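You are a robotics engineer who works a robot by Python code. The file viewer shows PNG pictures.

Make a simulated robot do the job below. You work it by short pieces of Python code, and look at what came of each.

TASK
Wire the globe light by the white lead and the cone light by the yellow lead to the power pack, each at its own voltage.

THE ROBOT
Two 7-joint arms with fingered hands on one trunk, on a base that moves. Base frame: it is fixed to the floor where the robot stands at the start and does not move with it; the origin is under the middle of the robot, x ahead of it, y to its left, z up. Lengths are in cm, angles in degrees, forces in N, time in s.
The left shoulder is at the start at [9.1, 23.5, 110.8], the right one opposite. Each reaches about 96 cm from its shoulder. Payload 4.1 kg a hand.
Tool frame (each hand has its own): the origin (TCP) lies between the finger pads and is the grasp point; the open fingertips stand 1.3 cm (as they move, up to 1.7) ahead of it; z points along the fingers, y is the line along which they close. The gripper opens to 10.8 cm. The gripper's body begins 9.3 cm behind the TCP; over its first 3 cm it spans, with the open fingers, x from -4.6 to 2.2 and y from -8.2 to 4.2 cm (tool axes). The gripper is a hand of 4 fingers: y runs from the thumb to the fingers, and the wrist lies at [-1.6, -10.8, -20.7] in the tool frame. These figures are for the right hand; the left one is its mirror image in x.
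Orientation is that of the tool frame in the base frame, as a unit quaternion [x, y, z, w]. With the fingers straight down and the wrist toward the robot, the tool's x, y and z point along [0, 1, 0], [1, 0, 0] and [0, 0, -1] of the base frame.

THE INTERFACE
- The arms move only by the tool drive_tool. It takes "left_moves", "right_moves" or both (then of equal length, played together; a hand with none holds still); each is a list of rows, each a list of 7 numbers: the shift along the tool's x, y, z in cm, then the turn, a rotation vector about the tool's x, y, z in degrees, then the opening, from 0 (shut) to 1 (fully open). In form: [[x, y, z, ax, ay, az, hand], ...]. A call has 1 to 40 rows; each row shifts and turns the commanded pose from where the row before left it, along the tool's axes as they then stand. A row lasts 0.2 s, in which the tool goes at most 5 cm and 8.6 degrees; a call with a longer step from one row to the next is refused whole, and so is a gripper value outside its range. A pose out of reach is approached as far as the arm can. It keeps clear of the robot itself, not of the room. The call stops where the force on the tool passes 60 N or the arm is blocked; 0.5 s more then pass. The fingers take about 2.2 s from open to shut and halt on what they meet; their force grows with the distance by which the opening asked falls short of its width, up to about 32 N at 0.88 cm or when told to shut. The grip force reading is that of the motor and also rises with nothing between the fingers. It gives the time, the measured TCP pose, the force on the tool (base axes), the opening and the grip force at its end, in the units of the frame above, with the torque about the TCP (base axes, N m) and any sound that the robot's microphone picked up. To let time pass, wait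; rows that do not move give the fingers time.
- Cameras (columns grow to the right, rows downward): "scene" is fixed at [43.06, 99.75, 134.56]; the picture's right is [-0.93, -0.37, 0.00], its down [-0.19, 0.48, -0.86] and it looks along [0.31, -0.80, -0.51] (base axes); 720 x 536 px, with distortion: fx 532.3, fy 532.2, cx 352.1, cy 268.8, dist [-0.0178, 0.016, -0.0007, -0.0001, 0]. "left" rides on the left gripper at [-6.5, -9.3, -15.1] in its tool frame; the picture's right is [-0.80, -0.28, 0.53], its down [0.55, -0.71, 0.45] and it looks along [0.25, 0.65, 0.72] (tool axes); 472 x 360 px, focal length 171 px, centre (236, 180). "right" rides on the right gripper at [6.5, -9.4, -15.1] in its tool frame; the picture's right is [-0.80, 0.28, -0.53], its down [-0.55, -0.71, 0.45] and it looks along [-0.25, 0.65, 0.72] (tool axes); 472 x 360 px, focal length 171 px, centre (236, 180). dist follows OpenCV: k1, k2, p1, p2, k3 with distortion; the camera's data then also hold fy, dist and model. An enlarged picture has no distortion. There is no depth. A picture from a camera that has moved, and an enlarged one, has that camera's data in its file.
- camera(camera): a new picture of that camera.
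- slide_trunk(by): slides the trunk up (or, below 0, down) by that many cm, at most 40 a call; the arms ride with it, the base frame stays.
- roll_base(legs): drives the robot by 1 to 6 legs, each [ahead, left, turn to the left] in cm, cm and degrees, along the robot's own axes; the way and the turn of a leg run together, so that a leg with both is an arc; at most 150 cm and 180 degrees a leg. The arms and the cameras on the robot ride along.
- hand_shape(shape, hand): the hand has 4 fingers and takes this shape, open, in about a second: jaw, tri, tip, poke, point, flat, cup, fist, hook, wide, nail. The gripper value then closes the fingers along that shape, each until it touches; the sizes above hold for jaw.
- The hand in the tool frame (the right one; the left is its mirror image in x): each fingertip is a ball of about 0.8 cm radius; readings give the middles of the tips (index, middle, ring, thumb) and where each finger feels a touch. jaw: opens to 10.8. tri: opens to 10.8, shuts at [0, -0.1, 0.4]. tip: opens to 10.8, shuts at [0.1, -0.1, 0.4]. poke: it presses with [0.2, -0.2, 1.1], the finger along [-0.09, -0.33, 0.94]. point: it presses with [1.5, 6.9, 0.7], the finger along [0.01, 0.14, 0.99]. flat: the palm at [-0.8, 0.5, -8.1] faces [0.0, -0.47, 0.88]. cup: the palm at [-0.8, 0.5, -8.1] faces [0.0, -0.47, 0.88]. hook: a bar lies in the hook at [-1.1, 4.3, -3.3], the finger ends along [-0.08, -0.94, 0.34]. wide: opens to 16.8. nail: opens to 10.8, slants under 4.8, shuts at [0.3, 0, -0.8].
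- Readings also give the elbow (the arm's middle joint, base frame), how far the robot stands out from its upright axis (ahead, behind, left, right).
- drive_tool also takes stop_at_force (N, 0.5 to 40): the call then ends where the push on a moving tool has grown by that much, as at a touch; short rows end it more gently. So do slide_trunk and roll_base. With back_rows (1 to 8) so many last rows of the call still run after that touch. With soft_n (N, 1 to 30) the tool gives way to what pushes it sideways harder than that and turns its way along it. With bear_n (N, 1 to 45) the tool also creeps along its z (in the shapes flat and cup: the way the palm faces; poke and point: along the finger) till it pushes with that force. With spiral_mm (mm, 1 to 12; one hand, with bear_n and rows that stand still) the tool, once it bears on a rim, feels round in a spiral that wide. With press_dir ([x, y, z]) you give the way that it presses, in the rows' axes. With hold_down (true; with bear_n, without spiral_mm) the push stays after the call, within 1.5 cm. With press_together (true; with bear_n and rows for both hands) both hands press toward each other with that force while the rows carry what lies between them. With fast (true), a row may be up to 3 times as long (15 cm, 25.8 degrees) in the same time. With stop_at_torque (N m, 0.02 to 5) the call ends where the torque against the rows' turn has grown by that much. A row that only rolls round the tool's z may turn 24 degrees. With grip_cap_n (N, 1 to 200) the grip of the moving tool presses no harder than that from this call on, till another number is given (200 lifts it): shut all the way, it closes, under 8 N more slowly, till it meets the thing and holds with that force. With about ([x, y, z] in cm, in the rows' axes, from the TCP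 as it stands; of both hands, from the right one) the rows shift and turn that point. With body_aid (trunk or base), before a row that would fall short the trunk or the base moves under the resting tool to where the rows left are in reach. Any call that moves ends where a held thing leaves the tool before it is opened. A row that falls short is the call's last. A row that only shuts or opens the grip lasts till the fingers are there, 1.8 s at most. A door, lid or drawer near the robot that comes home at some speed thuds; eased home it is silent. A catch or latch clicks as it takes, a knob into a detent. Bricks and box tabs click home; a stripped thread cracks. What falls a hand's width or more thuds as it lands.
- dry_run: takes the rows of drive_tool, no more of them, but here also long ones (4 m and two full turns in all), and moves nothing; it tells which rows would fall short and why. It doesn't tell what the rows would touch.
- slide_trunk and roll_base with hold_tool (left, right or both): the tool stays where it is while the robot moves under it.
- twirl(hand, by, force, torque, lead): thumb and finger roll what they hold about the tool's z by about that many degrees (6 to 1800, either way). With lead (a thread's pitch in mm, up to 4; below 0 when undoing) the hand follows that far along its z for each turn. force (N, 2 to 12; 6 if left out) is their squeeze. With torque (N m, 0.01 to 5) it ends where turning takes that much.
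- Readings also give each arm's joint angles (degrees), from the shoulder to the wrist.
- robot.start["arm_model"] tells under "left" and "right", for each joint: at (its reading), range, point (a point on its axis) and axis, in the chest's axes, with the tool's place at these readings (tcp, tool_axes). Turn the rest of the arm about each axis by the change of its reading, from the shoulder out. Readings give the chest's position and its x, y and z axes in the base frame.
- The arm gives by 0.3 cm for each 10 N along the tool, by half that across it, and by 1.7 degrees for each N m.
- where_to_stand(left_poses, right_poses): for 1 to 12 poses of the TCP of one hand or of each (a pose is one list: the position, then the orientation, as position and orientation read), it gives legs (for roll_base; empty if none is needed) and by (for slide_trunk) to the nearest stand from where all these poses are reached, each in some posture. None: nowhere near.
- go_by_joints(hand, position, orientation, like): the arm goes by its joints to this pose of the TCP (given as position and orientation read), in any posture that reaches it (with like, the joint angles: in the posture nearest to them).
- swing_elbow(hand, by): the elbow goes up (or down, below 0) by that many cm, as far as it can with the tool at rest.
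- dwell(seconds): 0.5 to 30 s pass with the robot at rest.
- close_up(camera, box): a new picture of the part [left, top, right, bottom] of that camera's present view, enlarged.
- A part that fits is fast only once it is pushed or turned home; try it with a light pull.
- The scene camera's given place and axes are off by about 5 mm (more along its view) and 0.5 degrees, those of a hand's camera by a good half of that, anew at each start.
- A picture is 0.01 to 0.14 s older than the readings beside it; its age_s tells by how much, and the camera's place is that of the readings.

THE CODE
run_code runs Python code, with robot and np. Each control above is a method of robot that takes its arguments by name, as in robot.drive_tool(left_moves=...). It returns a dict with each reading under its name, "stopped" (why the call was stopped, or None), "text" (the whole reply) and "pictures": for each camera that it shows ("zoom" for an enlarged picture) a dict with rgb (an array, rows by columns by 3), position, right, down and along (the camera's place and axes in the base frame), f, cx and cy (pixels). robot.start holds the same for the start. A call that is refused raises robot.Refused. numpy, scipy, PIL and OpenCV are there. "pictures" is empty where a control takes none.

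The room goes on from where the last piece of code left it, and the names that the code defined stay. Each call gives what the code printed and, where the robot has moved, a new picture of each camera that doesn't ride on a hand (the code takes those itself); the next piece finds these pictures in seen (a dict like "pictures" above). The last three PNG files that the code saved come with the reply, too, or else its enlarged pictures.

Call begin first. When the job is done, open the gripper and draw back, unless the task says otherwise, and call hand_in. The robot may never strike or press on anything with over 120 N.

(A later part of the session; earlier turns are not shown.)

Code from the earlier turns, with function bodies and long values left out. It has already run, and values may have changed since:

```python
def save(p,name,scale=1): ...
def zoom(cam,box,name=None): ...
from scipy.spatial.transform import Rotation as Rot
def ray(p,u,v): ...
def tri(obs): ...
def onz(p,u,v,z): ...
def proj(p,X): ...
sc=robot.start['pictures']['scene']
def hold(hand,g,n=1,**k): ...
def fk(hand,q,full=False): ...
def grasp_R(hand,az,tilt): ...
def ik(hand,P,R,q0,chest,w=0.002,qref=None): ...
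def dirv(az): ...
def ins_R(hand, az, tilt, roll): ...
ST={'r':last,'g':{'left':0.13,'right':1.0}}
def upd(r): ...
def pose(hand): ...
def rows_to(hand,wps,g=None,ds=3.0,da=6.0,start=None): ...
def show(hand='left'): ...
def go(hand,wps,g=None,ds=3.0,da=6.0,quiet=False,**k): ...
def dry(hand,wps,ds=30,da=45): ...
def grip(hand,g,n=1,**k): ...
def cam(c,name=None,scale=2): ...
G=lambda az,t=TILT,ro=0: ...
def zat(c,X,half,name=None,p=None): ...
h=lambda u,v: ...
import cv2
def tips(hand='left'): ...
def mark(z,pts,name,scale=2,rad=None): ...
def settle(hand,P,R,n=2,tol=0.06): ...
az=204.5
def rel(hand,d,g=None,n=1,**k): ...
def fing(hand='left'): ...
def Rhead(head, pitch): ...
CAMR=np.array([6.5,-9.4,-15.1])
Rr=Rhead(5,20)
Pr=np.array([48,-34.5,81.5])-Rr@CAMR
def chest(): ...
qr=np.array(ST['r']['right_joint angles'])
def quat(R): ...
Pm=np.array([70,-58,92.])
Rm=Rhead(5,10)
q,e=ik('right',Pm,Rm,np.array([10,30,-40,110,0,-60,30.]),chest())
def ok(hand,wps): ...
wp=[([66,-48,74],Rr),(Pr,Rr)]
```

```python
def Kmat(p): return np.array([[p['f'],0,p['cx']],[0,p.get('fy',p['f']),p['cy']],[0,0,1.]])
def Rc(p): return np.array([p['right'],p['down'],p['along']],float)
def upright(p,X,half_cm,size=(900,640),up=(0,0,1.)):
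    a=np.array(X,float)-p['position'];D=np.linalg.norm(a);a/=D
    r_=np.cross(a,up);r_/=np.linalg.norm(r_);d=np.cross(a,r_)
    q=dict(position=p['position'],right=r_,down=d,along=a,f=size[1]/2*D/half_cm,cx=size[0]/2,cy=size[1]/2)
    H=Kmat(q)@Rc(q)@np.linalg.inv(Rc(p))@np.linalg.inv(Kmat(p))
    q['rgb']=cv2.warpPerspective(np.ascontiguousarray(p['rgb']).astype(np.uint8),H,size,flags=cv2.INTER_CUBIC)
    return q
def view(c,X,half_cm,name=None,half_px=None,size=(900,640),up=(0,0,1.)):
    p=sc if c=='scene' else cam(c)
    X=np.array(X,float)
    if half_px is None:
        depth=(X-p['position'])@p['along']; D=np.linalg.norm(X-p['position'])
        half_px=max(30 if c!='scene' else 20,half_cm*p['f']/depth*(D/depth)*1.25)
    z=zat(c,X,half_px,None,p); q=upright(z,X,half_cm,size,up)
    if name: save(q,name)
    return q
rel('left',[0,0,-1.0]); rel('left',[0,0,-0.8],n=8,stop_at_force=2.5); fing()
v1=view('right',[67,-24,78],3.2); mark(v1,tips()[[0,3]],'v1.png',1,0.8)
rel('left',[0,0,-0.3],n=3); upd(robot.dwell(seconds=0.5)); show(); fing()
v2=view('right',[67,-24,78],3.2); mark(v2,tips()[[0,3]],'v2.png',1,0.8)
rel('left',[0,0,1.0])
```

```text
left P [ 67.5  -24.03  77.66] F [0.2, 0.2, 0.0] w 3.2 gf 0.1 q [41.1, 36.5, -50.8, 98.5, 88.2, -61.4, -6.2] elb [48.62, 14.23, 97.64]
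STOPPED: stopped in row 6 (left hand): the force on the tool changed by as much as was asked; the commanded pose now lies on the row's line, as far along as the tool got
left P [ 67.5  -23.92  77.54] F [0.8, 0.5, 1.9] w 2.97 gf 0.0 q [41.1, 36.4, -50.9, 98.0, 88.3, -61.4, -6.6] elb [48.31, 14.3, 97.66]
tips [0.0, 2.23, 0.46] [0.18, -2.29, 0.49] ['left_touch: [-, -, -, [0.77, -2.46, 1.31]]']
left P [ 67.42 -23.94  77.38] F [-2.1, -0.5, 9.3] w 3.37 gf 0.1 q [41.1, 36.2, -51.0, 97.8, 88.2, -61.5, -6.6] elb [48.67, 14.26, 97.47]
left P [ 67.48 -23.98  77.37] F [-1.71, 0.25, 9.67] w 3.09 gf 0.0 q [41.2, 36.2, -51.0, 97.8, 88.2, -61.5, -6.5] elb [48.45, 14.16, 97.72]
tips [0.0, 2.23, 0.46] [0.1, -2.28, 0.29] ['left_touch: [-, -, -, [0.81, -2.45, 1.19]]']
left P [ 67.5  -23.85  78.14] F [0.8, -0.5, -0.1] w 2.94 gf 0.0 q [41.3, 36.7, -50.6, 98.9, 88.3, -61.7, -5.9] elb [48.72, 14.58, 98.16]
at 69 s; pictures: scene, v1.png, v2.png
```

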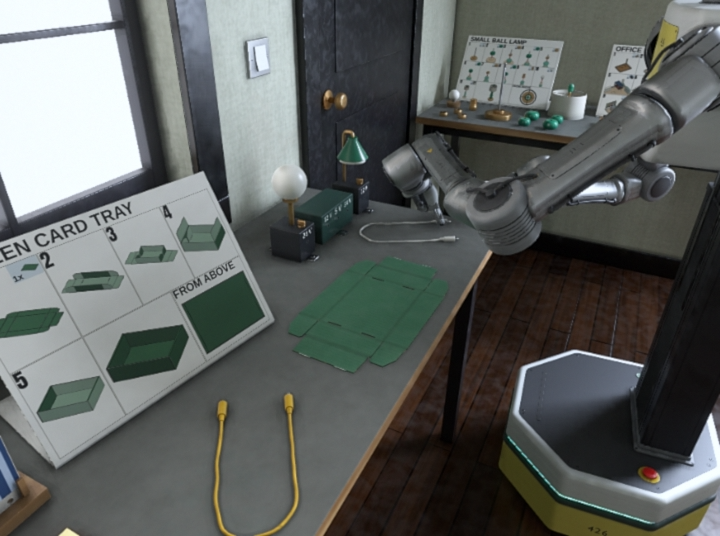

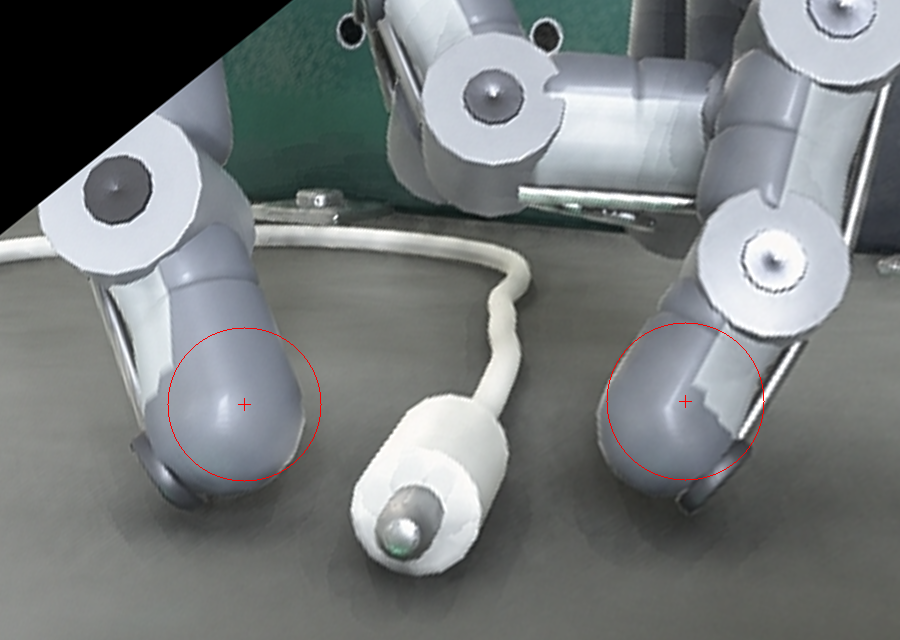

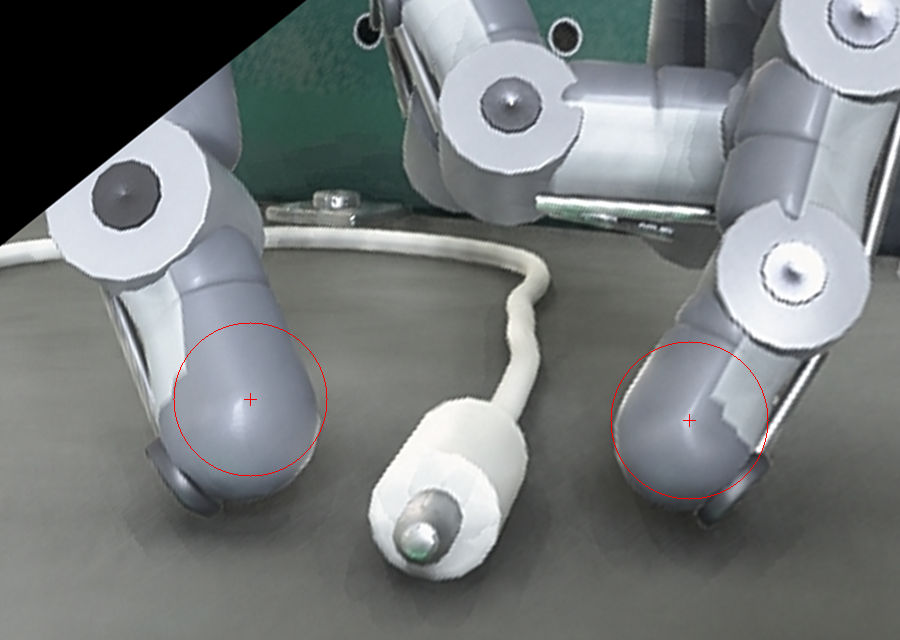

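```python
rel('left',[0,0,2.5])
upd(robot.hand_shape(shape='nail',hand='left')); grip('left',0.25); fing()
T2=15
Pn=np.array([67.0,-24.05,77.6])
go('left',[(Pn+[0,0,1.5],G(az,T2)),(Pn,None)],ds=1)
v1=view('right',[67,-24,77.5],3.2); mark(v1,tips()[[0,3]],'v1.png',1,0.8)
rel('left',[0,0,-1.8],n=12,stop_at_force=2.5); fing()
v2=view('right',[67,-24,77.5],3.2); mark(v2,tips()[[0,3]],'v2.png',1,0.8)
b2=zat('scene',pose('left')[0]+[0,0,-1],20,'b2.png')
```

```text
left P [ 67.57 -23.92  80.61] F [0.9, -0.8, 1.0] w 3.16 gf 0.0 q [42.5, 37.9, -49.6, 101.2, 89.0, -62.8, -3.3] elb [49.29, 15.13, 98.63]
left P [ 67.6  -23.95  80.59] F [-0.08, 0.11, -0.09] w 2.76 gf 0.2 q [42.6, 37.8, -49.6, 101.1, 89.1, -62.9, -3.4] elb [49.29, 15.13, 98.63]
tips [-0.05, 2.09, -0.82] [-0.05, -2.22, -0.99] []
left P [ 67.   -24.18  77.58] F [-0.4, -0.2, -0.5] w 2.75 gf 0.1 q [39.2, 38.6, -55.3, 109.7, 67.3, -57.9, 3.2] elb [47.02, 15.85, 97.49]
STOPPED: stopped in row 12 (left hand): the force on the tool changed by as much as was asked; the commanded pose now lies on the row's line, as far along as the tool got
left P [ 66.88 -24.22  76.09] F [0.5, -0.3, 0.6] w 2.76 gf 0.1 q [38.5, 37.8, -56.0, 108.1, 66.7, -56.8, 1.9] elb [46.84, 15.15, 96.84]
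tips [-0.09, 2.15, -0.73] [-0.05, -2.22, -0.99] ['left_touch: [[0.36, 1.69, 0.01], -, -, -]']
at 77 s; pictures: scene, v1.png, v2.png, b2.png
```

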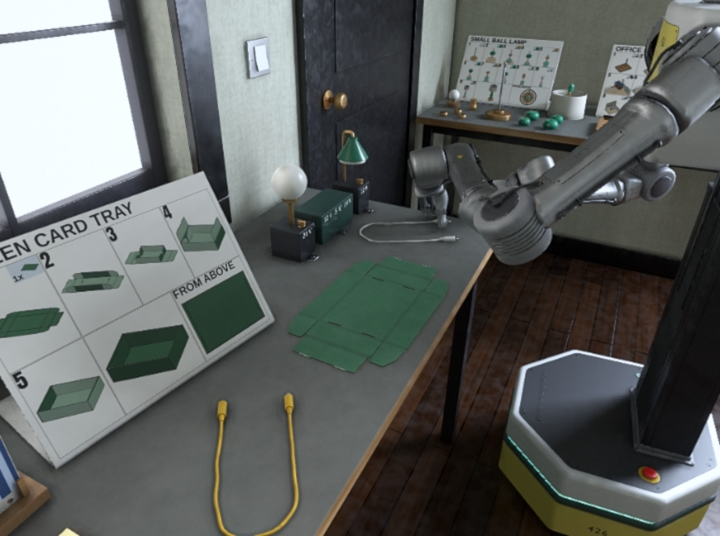

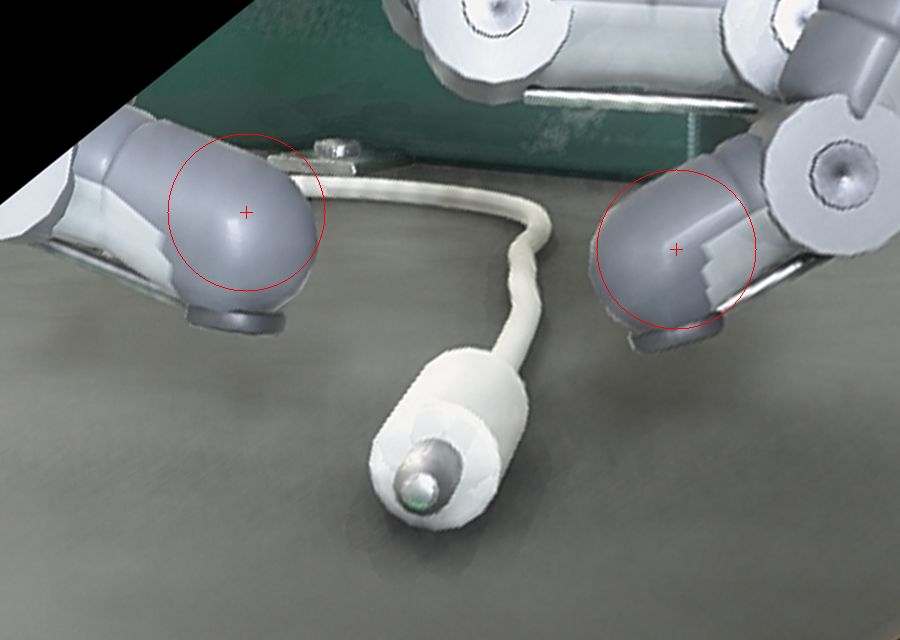

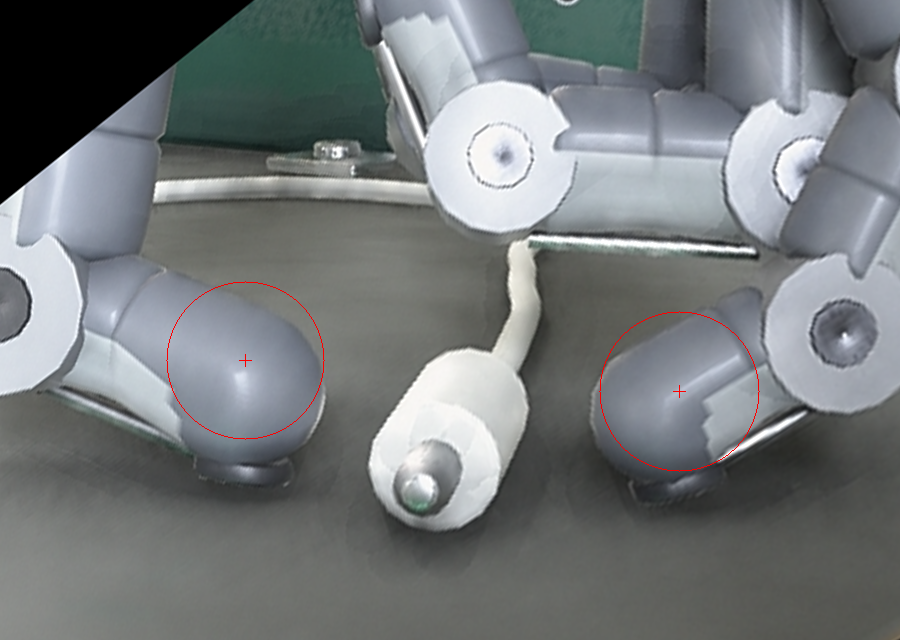

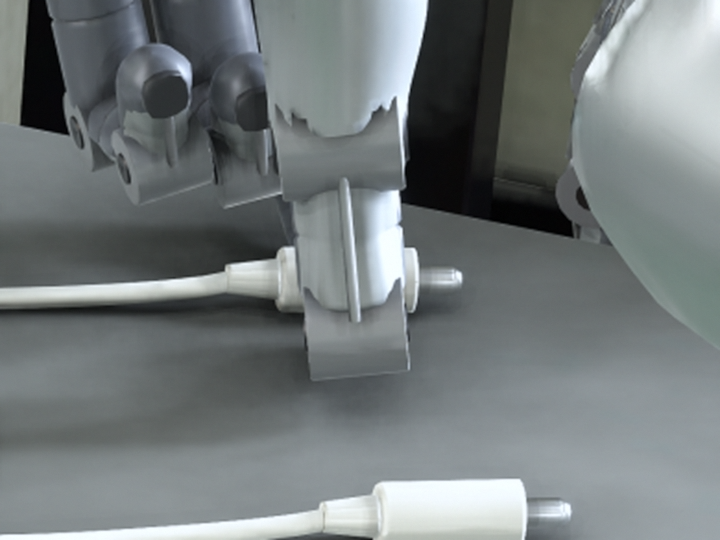

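```python
def down(hand='left'): return [float(v) for v in pose(hand)[1].T@np.array([0,0,-1.])]
r=grip('left',0.0,n=3,grip_cap_n=5,bear_n=3,press_dir=down()); fing()
v1=view('right',[67,-24,77.2],2.5); mark(v1,tips()[[0,3]],'v1.png',1,0.8)
rel('left',[0,0,1.6],n=2); fing()
v2=view('right',[67,-24,78],2.5); mark(v2,tips()[[0,3]],'v2.png',1,0.8)
b1=zat('left',pose('left')[0],35); mark(b1,tips()[[0,3]],'b1.png',rad=0.8)
```

```text
left P [ 66.92 -24.05  76.12] F [-0.03, -0.04, 1.5] w 0.95 gf 4.5 q [38.4, 37.9, -56.0, 108.1, 66.7, -56.7, 1.8] elb [46.88, 15.39, 96.75]
tips [-0.34, 1.04, -0.87] [-0.09, -1.34, -0.89] ['left_touch: [[-0.08, 0.49, -0.45], -, -, [-0.07, -0.67, -0.69]]']
STOPPED: stopped in row 2 (left hand): the held thing left the tool; the commanded pose is now the measured one
left P [ 66.9  -24.05  77.51] F [-0.7, -0.1, 0.2] w 0.01 gf 0.5 q [39.2, 38.5, -55.4, 109.7, 67.2, -57.8, 3.2] elb [47.12, 15.49, 97.73]
tips [-0.29, 0.66, -0.67] [-0.21, -0.95, -0.86] []
at 81 s; pictures: scene, v1.png, v2.png, b1.png
```

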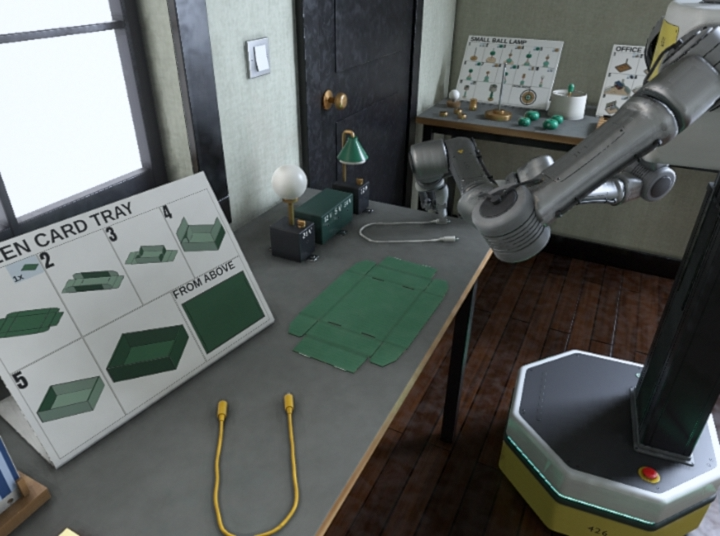

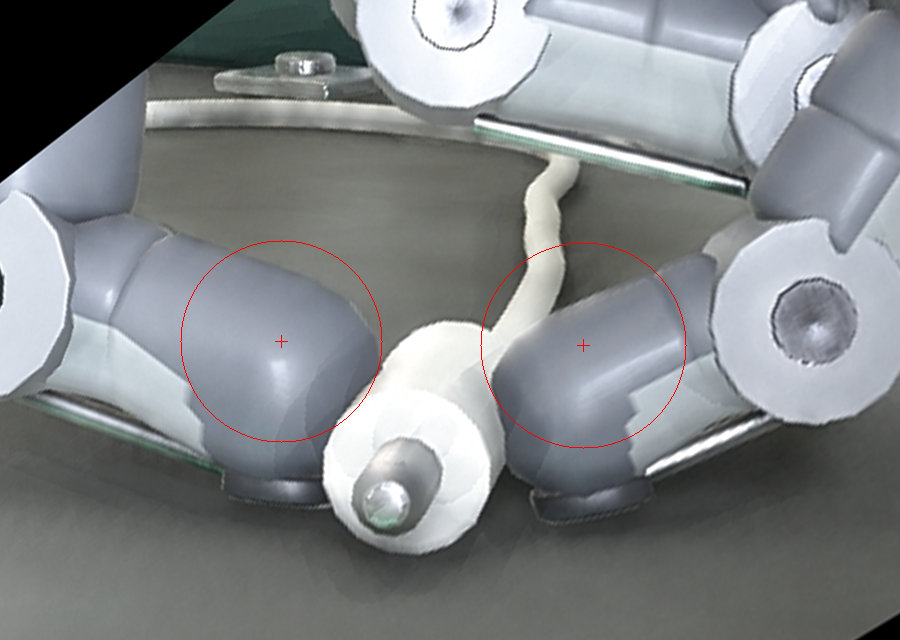

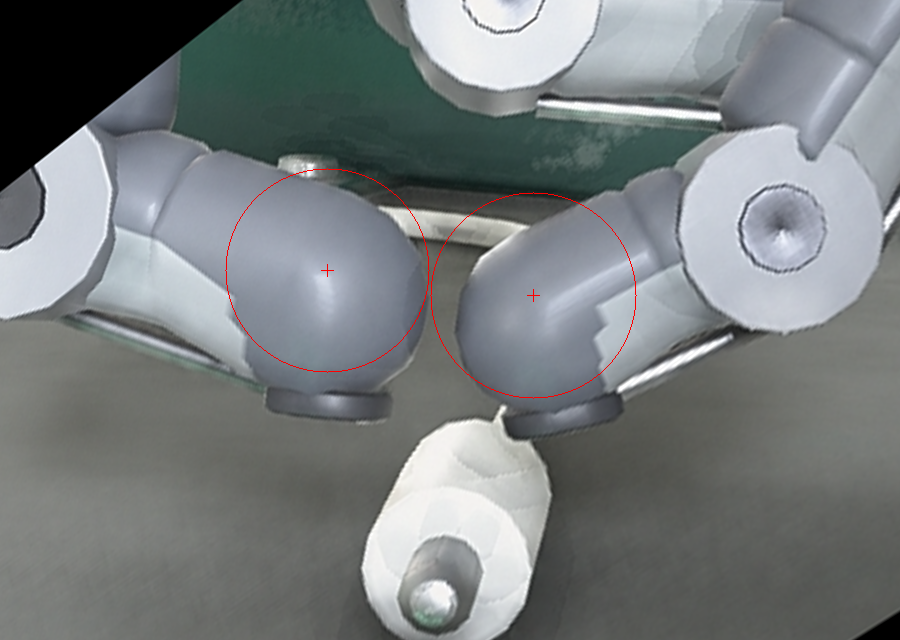

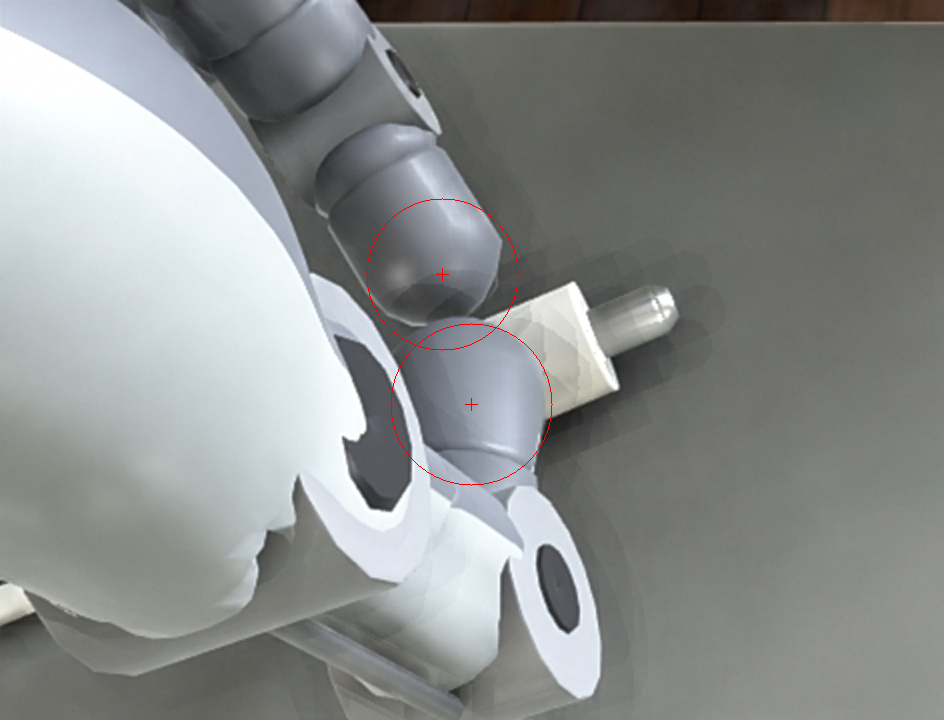

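```python
grip('left',0.21)
def plug_from(p,bkuv,fruv,z=76.6,s=2):
    b=onz(p,bkuv[0]/s,bkuv[1]/s,z);f_=onz(p,fruv[0]/s,fruv[1]/s,z);d=f_-b
    return (b+f_)/2,np.degrees(np.arctan2(d[1],d[0]))%360,np.linalg.norm(d)
Pn=np.array([67.1,-24.1,77.0])
go('left',[(Pn+[0,0,0.7],G(az,0)),(Pn,None)],ds=1)
rel('left',[0,0,-1.5],n=10,stop_at_force=2.5); fing()
grip('left',0.21,n=6,bear_n=4); fing()
v1=view('right',[67,-24,77.2],2.5); mark(v1,tips()[[0,3]],'v1.png',1,0.8)
r=grip('left',0.0,n=3,grip_cap_n=5,bear_n=4); fing()
v2=view('right',[67,-24,77.2],2.5); mark(v2,tips()[[0,3]],'v2.png',1,0.8)
b1=zat('left',pose('left')[0],35); mark(b1,tips()[[0,3]],'b1.png',rad=0.8)
```

```text
left P [ 66.9  -24.05  77.5 ] F [-0.12, -0.25, -0.2] w 2.27 gf 0.1 q [39.1, 38.5, -55.4, 109.6, 67.2, -57.8, 3.2] elb [47.12, 15.49, 97.73]
left P [ 67.06 -24.22  76.9 ] F [-0.1, 0.2, 0.0] w 2.34 gf 0.1 q [36.7, 37.6, -59.5, 115.4, 45.4, -59.2, 8.6] elb [45.56, 15.2, 95.51]
STOPPED: stopped in row 9 (left hand): the force on the tool changed by as much as was asked; the commanded pose now lies on the row's line, as far along as the tool got
left P [ 67.07 -24.14  76.14] F [-0.3, 0.2, 0.5] w 2.34 gf 0.1 q [36.2, 37.2, -59.8, 114.5, 44.9, -58.4, 8.1] elb [45.62, 15.1, 95.46]
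tips [-0.22, 1.92, -0.79] [0.04, -1.97, -0.9] ['left_touch: [[-0.5, 1.63, 0.06], -, -, -]']
left P [ 67.13 -24.04  76.19] F [-0.21, -0.8, 3.75] w 2.28 gf 0.2 q [36.1, 37.3, -59.7, 114.6, 44.9, -58.3, 8.0] elb [45.41, 15.45, 95.2]
tips [-0.15, 1.9, -0.7] [0.04, -1.97, -0.9] ['left_touch: [[-0.5, 1.63, 0.06], -, -, -]']
left P [ 67.19 -24.13  76.06] F [0.26, 0.21, 2.91] w 0.86 gf 4.8 q [36.1, 37.3, -59.8, 114.4, 44.9, -58.4, 8.1] elb [45.41, 15.45, 95.2]
tips [-0.25, 1.32, -0.77] [-0.2, -1.09, -0.92] ['left_touch: [[-0.44, 0.85, -0.52], -, -, [-0.23, -0.47, -0.74]]']
at 88 s; pictures: scene, v1.png, v2.png, b1.png
```

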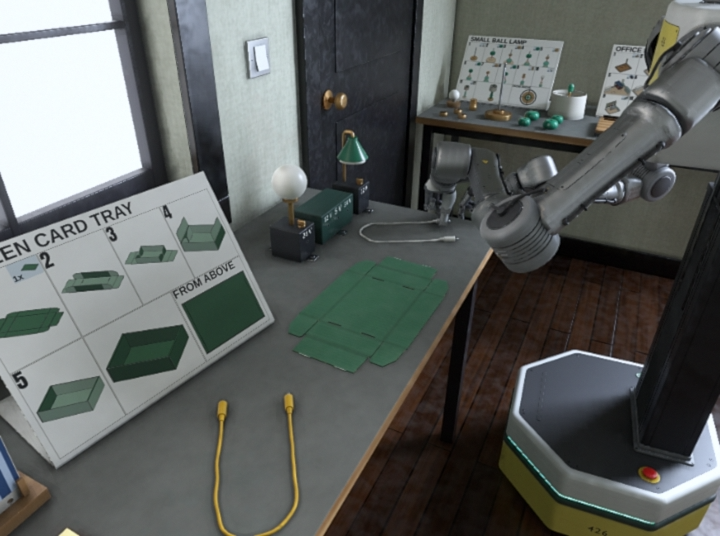

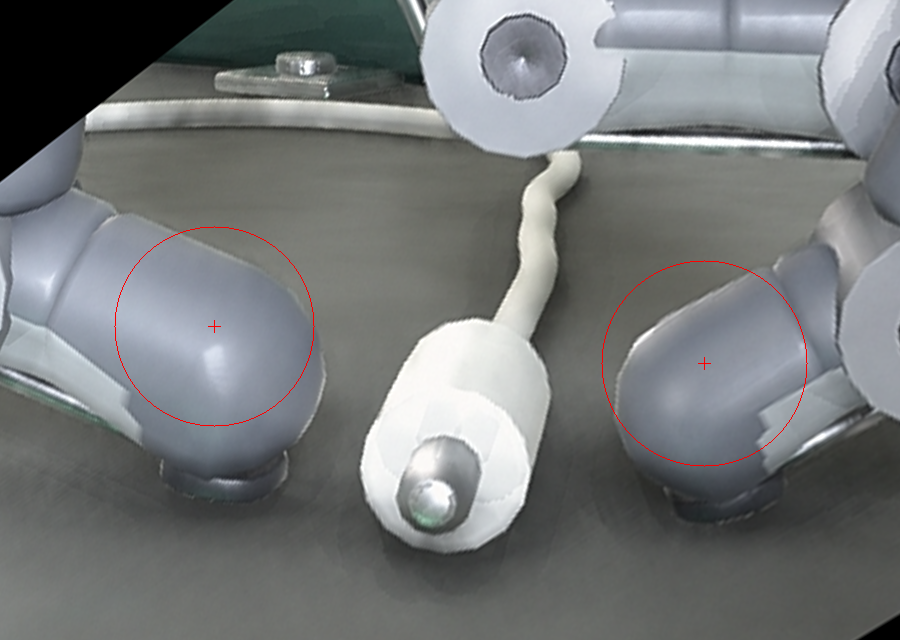

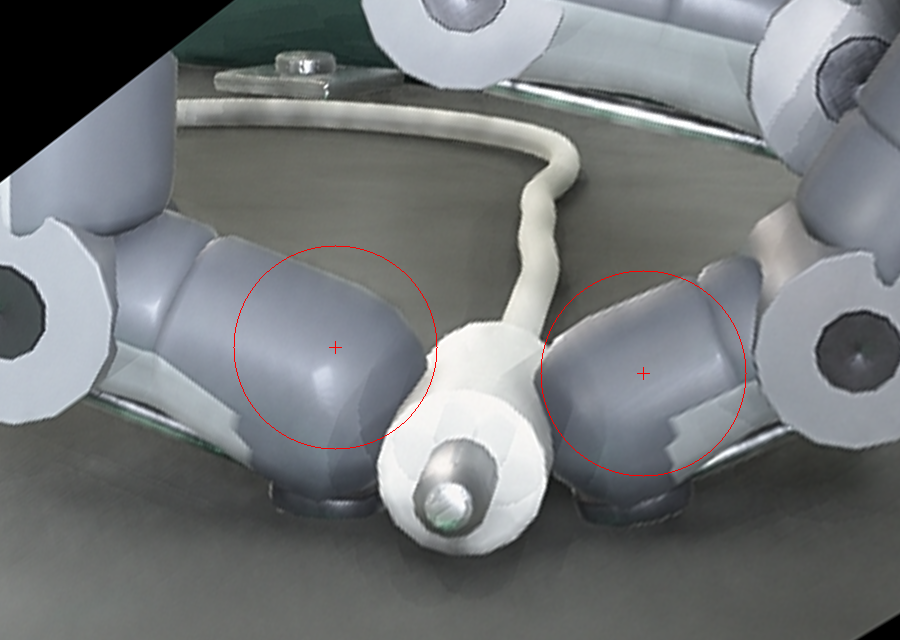

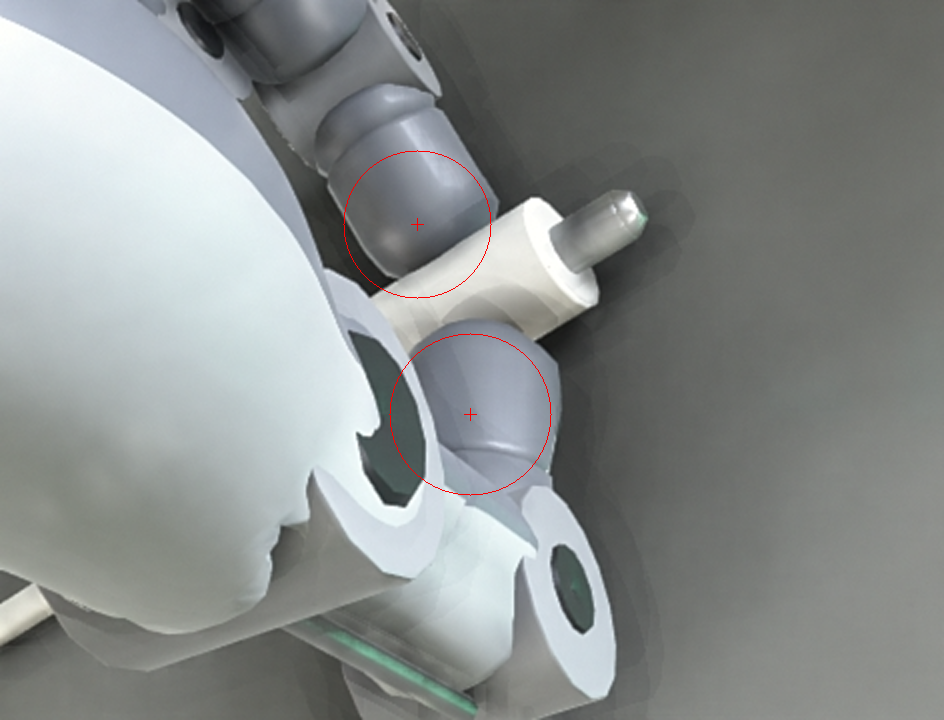

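```python
for i in range(3):
    r=rel('left',[0,0,0.3]); fing()
    if i<3: 
        v=view('right',[67,-24,77.2],2.5,f'v{i}.png')
    if r['stopped']: break
```

```text
left P [ 67.17 -24.13  76.12] F [-0.4, 0.4, -0.1] w 0.73 gf 5.4 q [36.3, 37.4, -59.7, 114.6, 45.1, -58.5, 8.1] elb [45.74, 15.42, 95.45]
tips [-0.25, 1.32, -0.77] [-0.13, -1.06, -0.84] ['left_touch: [[-0.31, 0.7, -0.52], -, -, [-0.23, -0.48, -0.67]]']
left P [ 67.05 -24.18  76.49] F [-0.1, -0.3, -0.3] w 0.73 gf 5.7 q [36.4, 37.4, -59.6, 114.9, 45.1, -58.8, 8.3] elb [45.58, 15.15, 95.59]
tips [-0.25, 1.32, -0.77] [-0.13, -1.06, -0.84] ['left_touch: [[-0.27, 0.58, -0.55], -, -, [-0.19, -0.53, -0.74]]']
left P [ 66.99 -24.09  76.89] F [0.1, -0.5, 0.3] w 0.73 gf 5.1 q [36.6, 37.7, -59.5, 115.3, 45.3, -59.1, 8.5] elb [45.85, 15.5, 95.75]
tips [-0.25, 1.32, -0.77] [-0.13, -1.06, -0.84] ['left_touch: [[-0.27, 0.71, -0.63], -, -, [-0.22, -0.48, -0.66]]']
at 90 s; pictures: scene, v0.png, v1.png, v2.png
```

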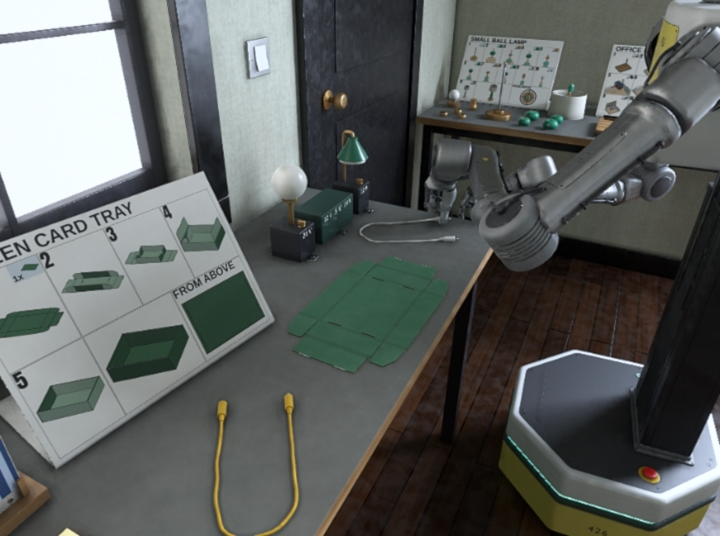

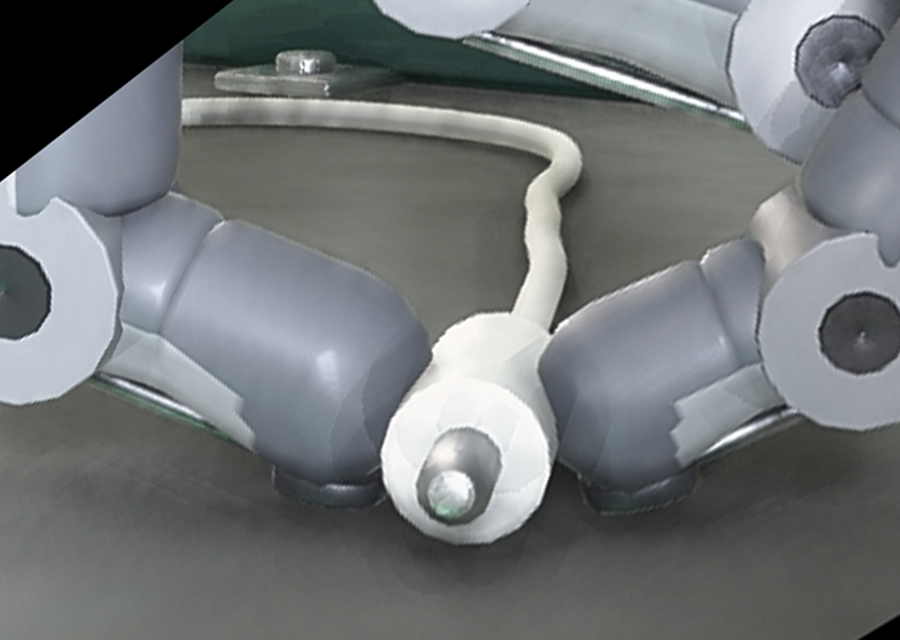

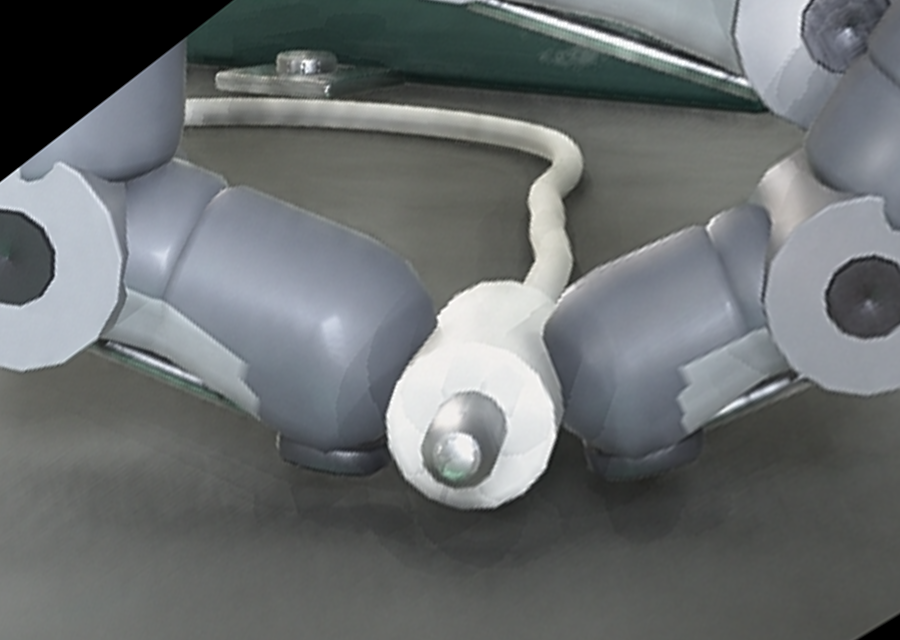

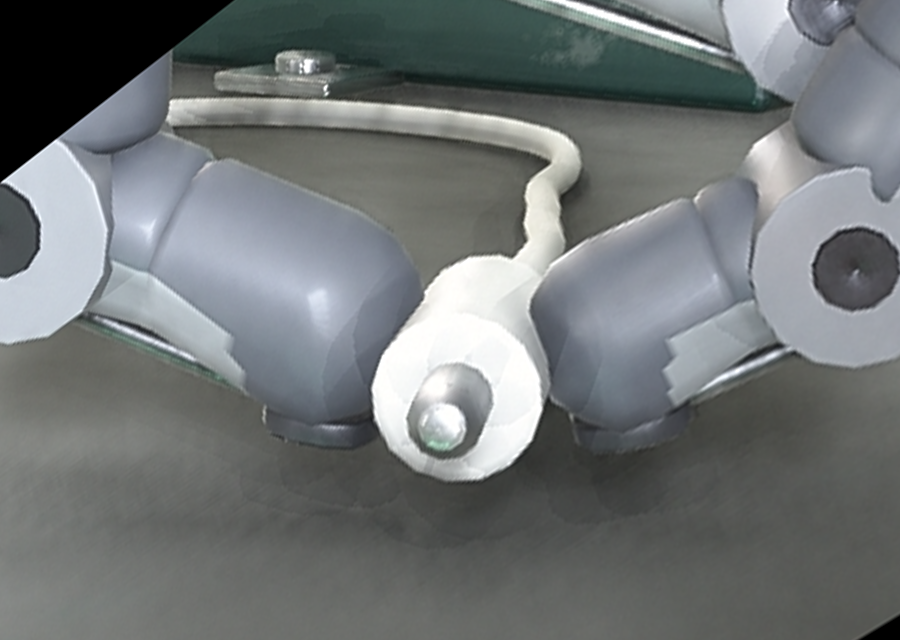

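```python
upd(robot.dwell(seconds=3)); show(); fing()
for i,cap in enumerate([8,12,18]):
    r=grip('left',0.0,n=6,grip_cap_n=cap); fing()
    v=view('right',[67,-24,77.2],2.5,f'v{i}.png')
    if r['stopped']: break
```

```text
left P [ 66.98 -24.12  76.88] F [-0.01, 0.16, -0.08] w 0.73 gf 4.5 q [36.6, 37.6, -59.5, 115.3, 45.4, -59.1, 8.5] elb [45.85, 15.63, 95.7]
tips [-0.25, 1.32, -0.77] [-0.13, -1.06, -0.84] ['left_touch: [[-0.29, 0.75, -0.53], -, -, [-0.21, -0.58, -0.7]]']
left P [ 66.98 -24.12  76.88] F [0.01, 0.19, 0.05] w 0.71 gf 8.2 q [36.6, 37.6, -59.5, 115.3, 45.3, -59.1, 8.5] elb [45.85, 15.63, 95.7]
tips [-0.2, 1.22, -0.83] [-0.2, -1.03, -0.87] ['left_touch: [[-0.16, 0.66, -0.56], -, -, [-0.2, -0.38, -0.68]]']
left P [ 66.98 -24.12  76.88] F [0.03, -0.17, -0.12] w 0.62 gf 11.9 q [36.6, 37.6, -59.5, 115.3, 45.4, -59.1, 8.5] elb [45.85, 15.63, 95.7]
tips [-0.39, 1.2, -0.9] [-0.2, -1.03, -0.87] ['left_touch: [[-0.34, 0.64, -0.6], -, -, [-0.22, -0.48, -0.61]]']
left P [ 66.98 -24.12  76.88] F [-0.14, -0.21, -0.06] w 0.38 gf 17.8 q [36.6, 37.6, -59.5, 115.3, 45.3, -59.1, 8.5] elb [45.85, 15.63, 95.7]
tips [-0.31, 1.13, -0.81] [-0.26, -1.01, -0.88] ['left_touch: [[-0.18, 0.73, -0.57], -, -, [-0.16, -0.42, -0.56]]']
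at 98 s; pictures: scene, v0.png, v1.png, v2.png
```

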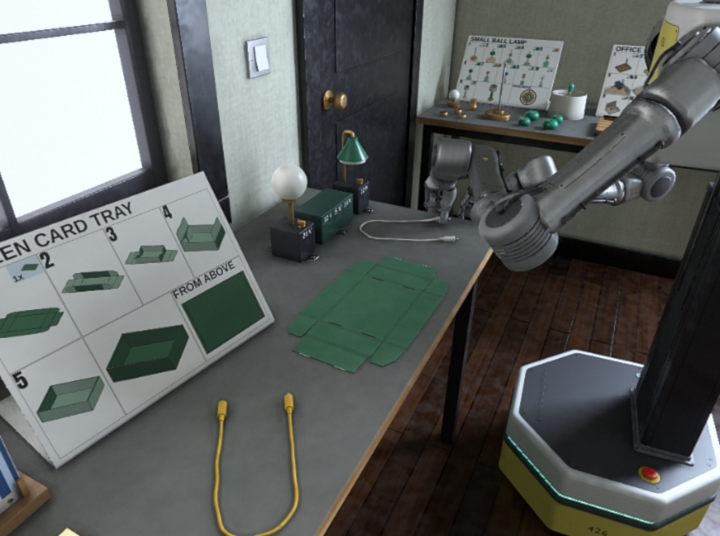

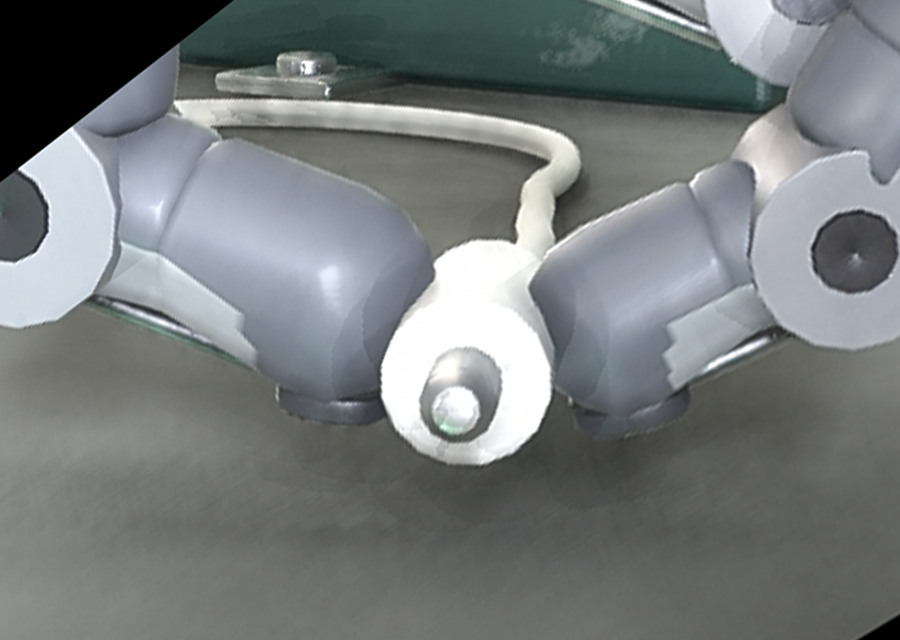

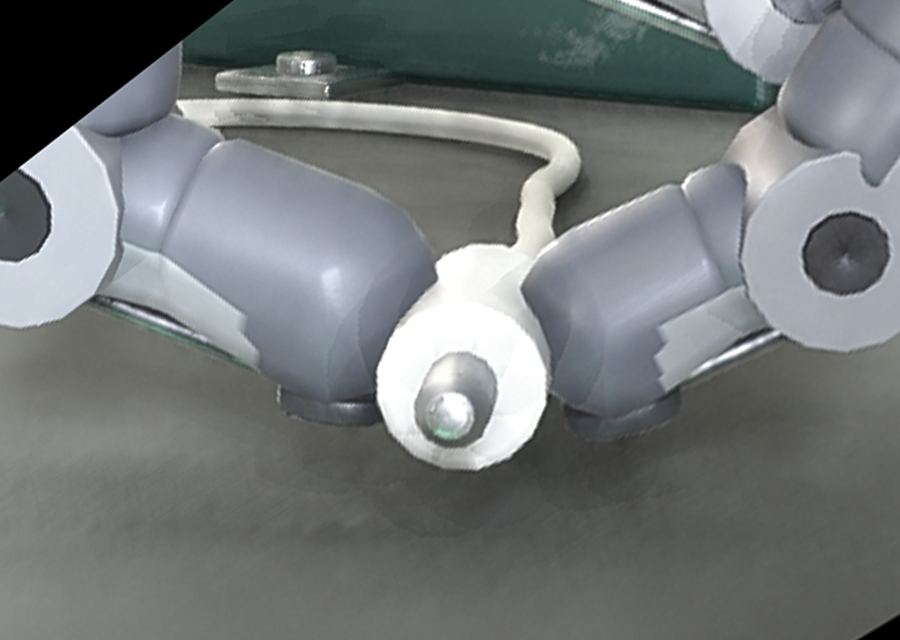

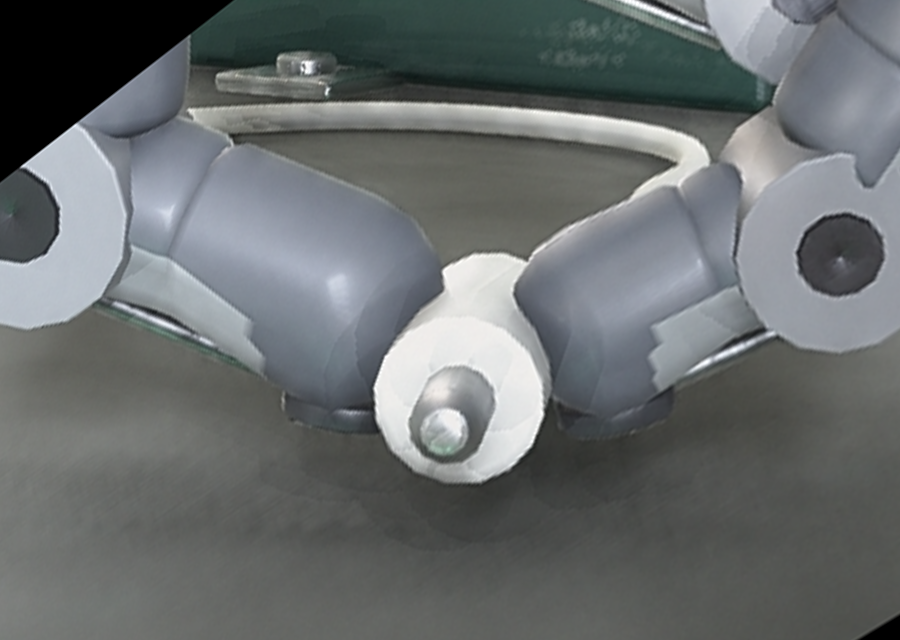

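```python
grip('left',0.0,n=4,grip_cap_n=5); fing()
rel('left',[0,0,-1.0],n=10,stop_at_force=2.5); fing()
grip('left',0.0,n=5,bear_n=4); fing()
view('right',[67,-24,77.2],2.5,'v0.png')
def pinch(hand='left'):
    t=np.array(ST['r'][hand+'_fingertips']); return (t[0]+t[3])/2
pc=pinch(); P,R=pose('left'); X=P+R@pc; print(pc,X)
X=X+[0,0,0.22]
for i,t in enumerate([10,20,30]):
    Rn=G(az,t); r=go('left',[(X-Rn@pc,Rn)],da=2.5); fing()
    if r['stopped']: break
view('right',[67,-24,77.2],2.5,'v1.png')
zat('scene',pose('left')[0]+[0,0,-1],20,'b2.png');
```

```text
left P [ 66.98 -24.12  76.88] F [-0.38, 0.06, -0.04] w 0.46 gf 5.2 q [36.6, 37.6, -59.5, 115.3, 45.4, -59.1, 8.5] elb [45.85, 15.63, 95.7]
tips [-0.2, 1.14, -0.68] [-0.26, -1.01, -0.88] ['left_touch: [[-0.14, 0.64, -0.54], -, -, [-0.2, -0.38, -0.56]]']
STOPPED: stopped in row 8 (left hand): the force on the tool changed by as much as was asked; the commanded pose now lies on the row's line, as far along as the tool got
left P [ 67.08 -23.97  76.16] F [1.0, 0.2, 0.4] w 0.51 gf 4.9 q [36.2, 37.4, -59.7, 114.8, 44.9, -58.6, 8.3] elb [45.45, 15.1, 95.15]
tips [-0.3, 1.19, -0.65] [-0.24, -1.13, -0.83] ['left_touch: [[-0.37, 0.69, -0.61], -, -, [-0.21, -0.51, -0.61]]']
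left P [ 67.05 -24.12  76.17] F [-0.61, 0.19, 3.26] w 0.54 gf 4.9 q [36.2, 37.3, -59.8, 114.5, 45.0, -58.4, 8.1] elb [45.46, 15.34, 95.55]
tips [-0.31, 1.23, -0.78] [-0.24, -1.13, -0.83] ['left_touch: [[-0.38, 0.73, -0.61], -, -, [-0.27, -0.51, -0.81]]']
[-0.28  0.05 -0.8 ] [ 66.82 -24.28  76.98]
left P [ 66.76 -24.07  76.18] F [0.4, -0.2, 1.8] w 0.52 gf 5.7 q [37.9, 38.0, -57.7, 111.1, 58.6, -56.8, 5.1] elb [46.38, 15.56, 96.36]
tips [-0.31, 1.23, -0.78] [-0.24, -1.13, -0.83] ['left_touch: [[-0.21, 0.67, -0.57], -, -, [-0.23, -0.51, -0.7]]']
left P [ 67.   -24.44  76.29] F [-0.7, 1.0, 0.9] w 0.53 gf 5.4 q [39.7, 37.7, -55.3, 105.3, 74.0, -57.1, -0.2] elb [47.63, 15.13, 97.03]
tips [-0.31, 1.23, -0.78] [-0.24, -1.13, -0.83] ['left_touch: [[-0.24, 0.68, -0.55], -, -, [-0.11, -0.5, -0.58]]']
left P [ 66.49 -24.17  76.3 ] F [-0.1, 0.4, 1.4] w 0.48 gf 2.6 q [40.3, 36.6, -52.4, 98.7, 87.6, -59.7, -6.0] elb [48.07, 14.37, 97.33]
tips [-0.32, 1.21, -0.7] [-0.19, -0.96, -0.9] ['left_touch: [[-0.08, 0.57, -0.51], -, -, [0.0, -0.54, -0.33]]']
at 107 s; pictures: scene, v0.png, v1.png, b2.png
```

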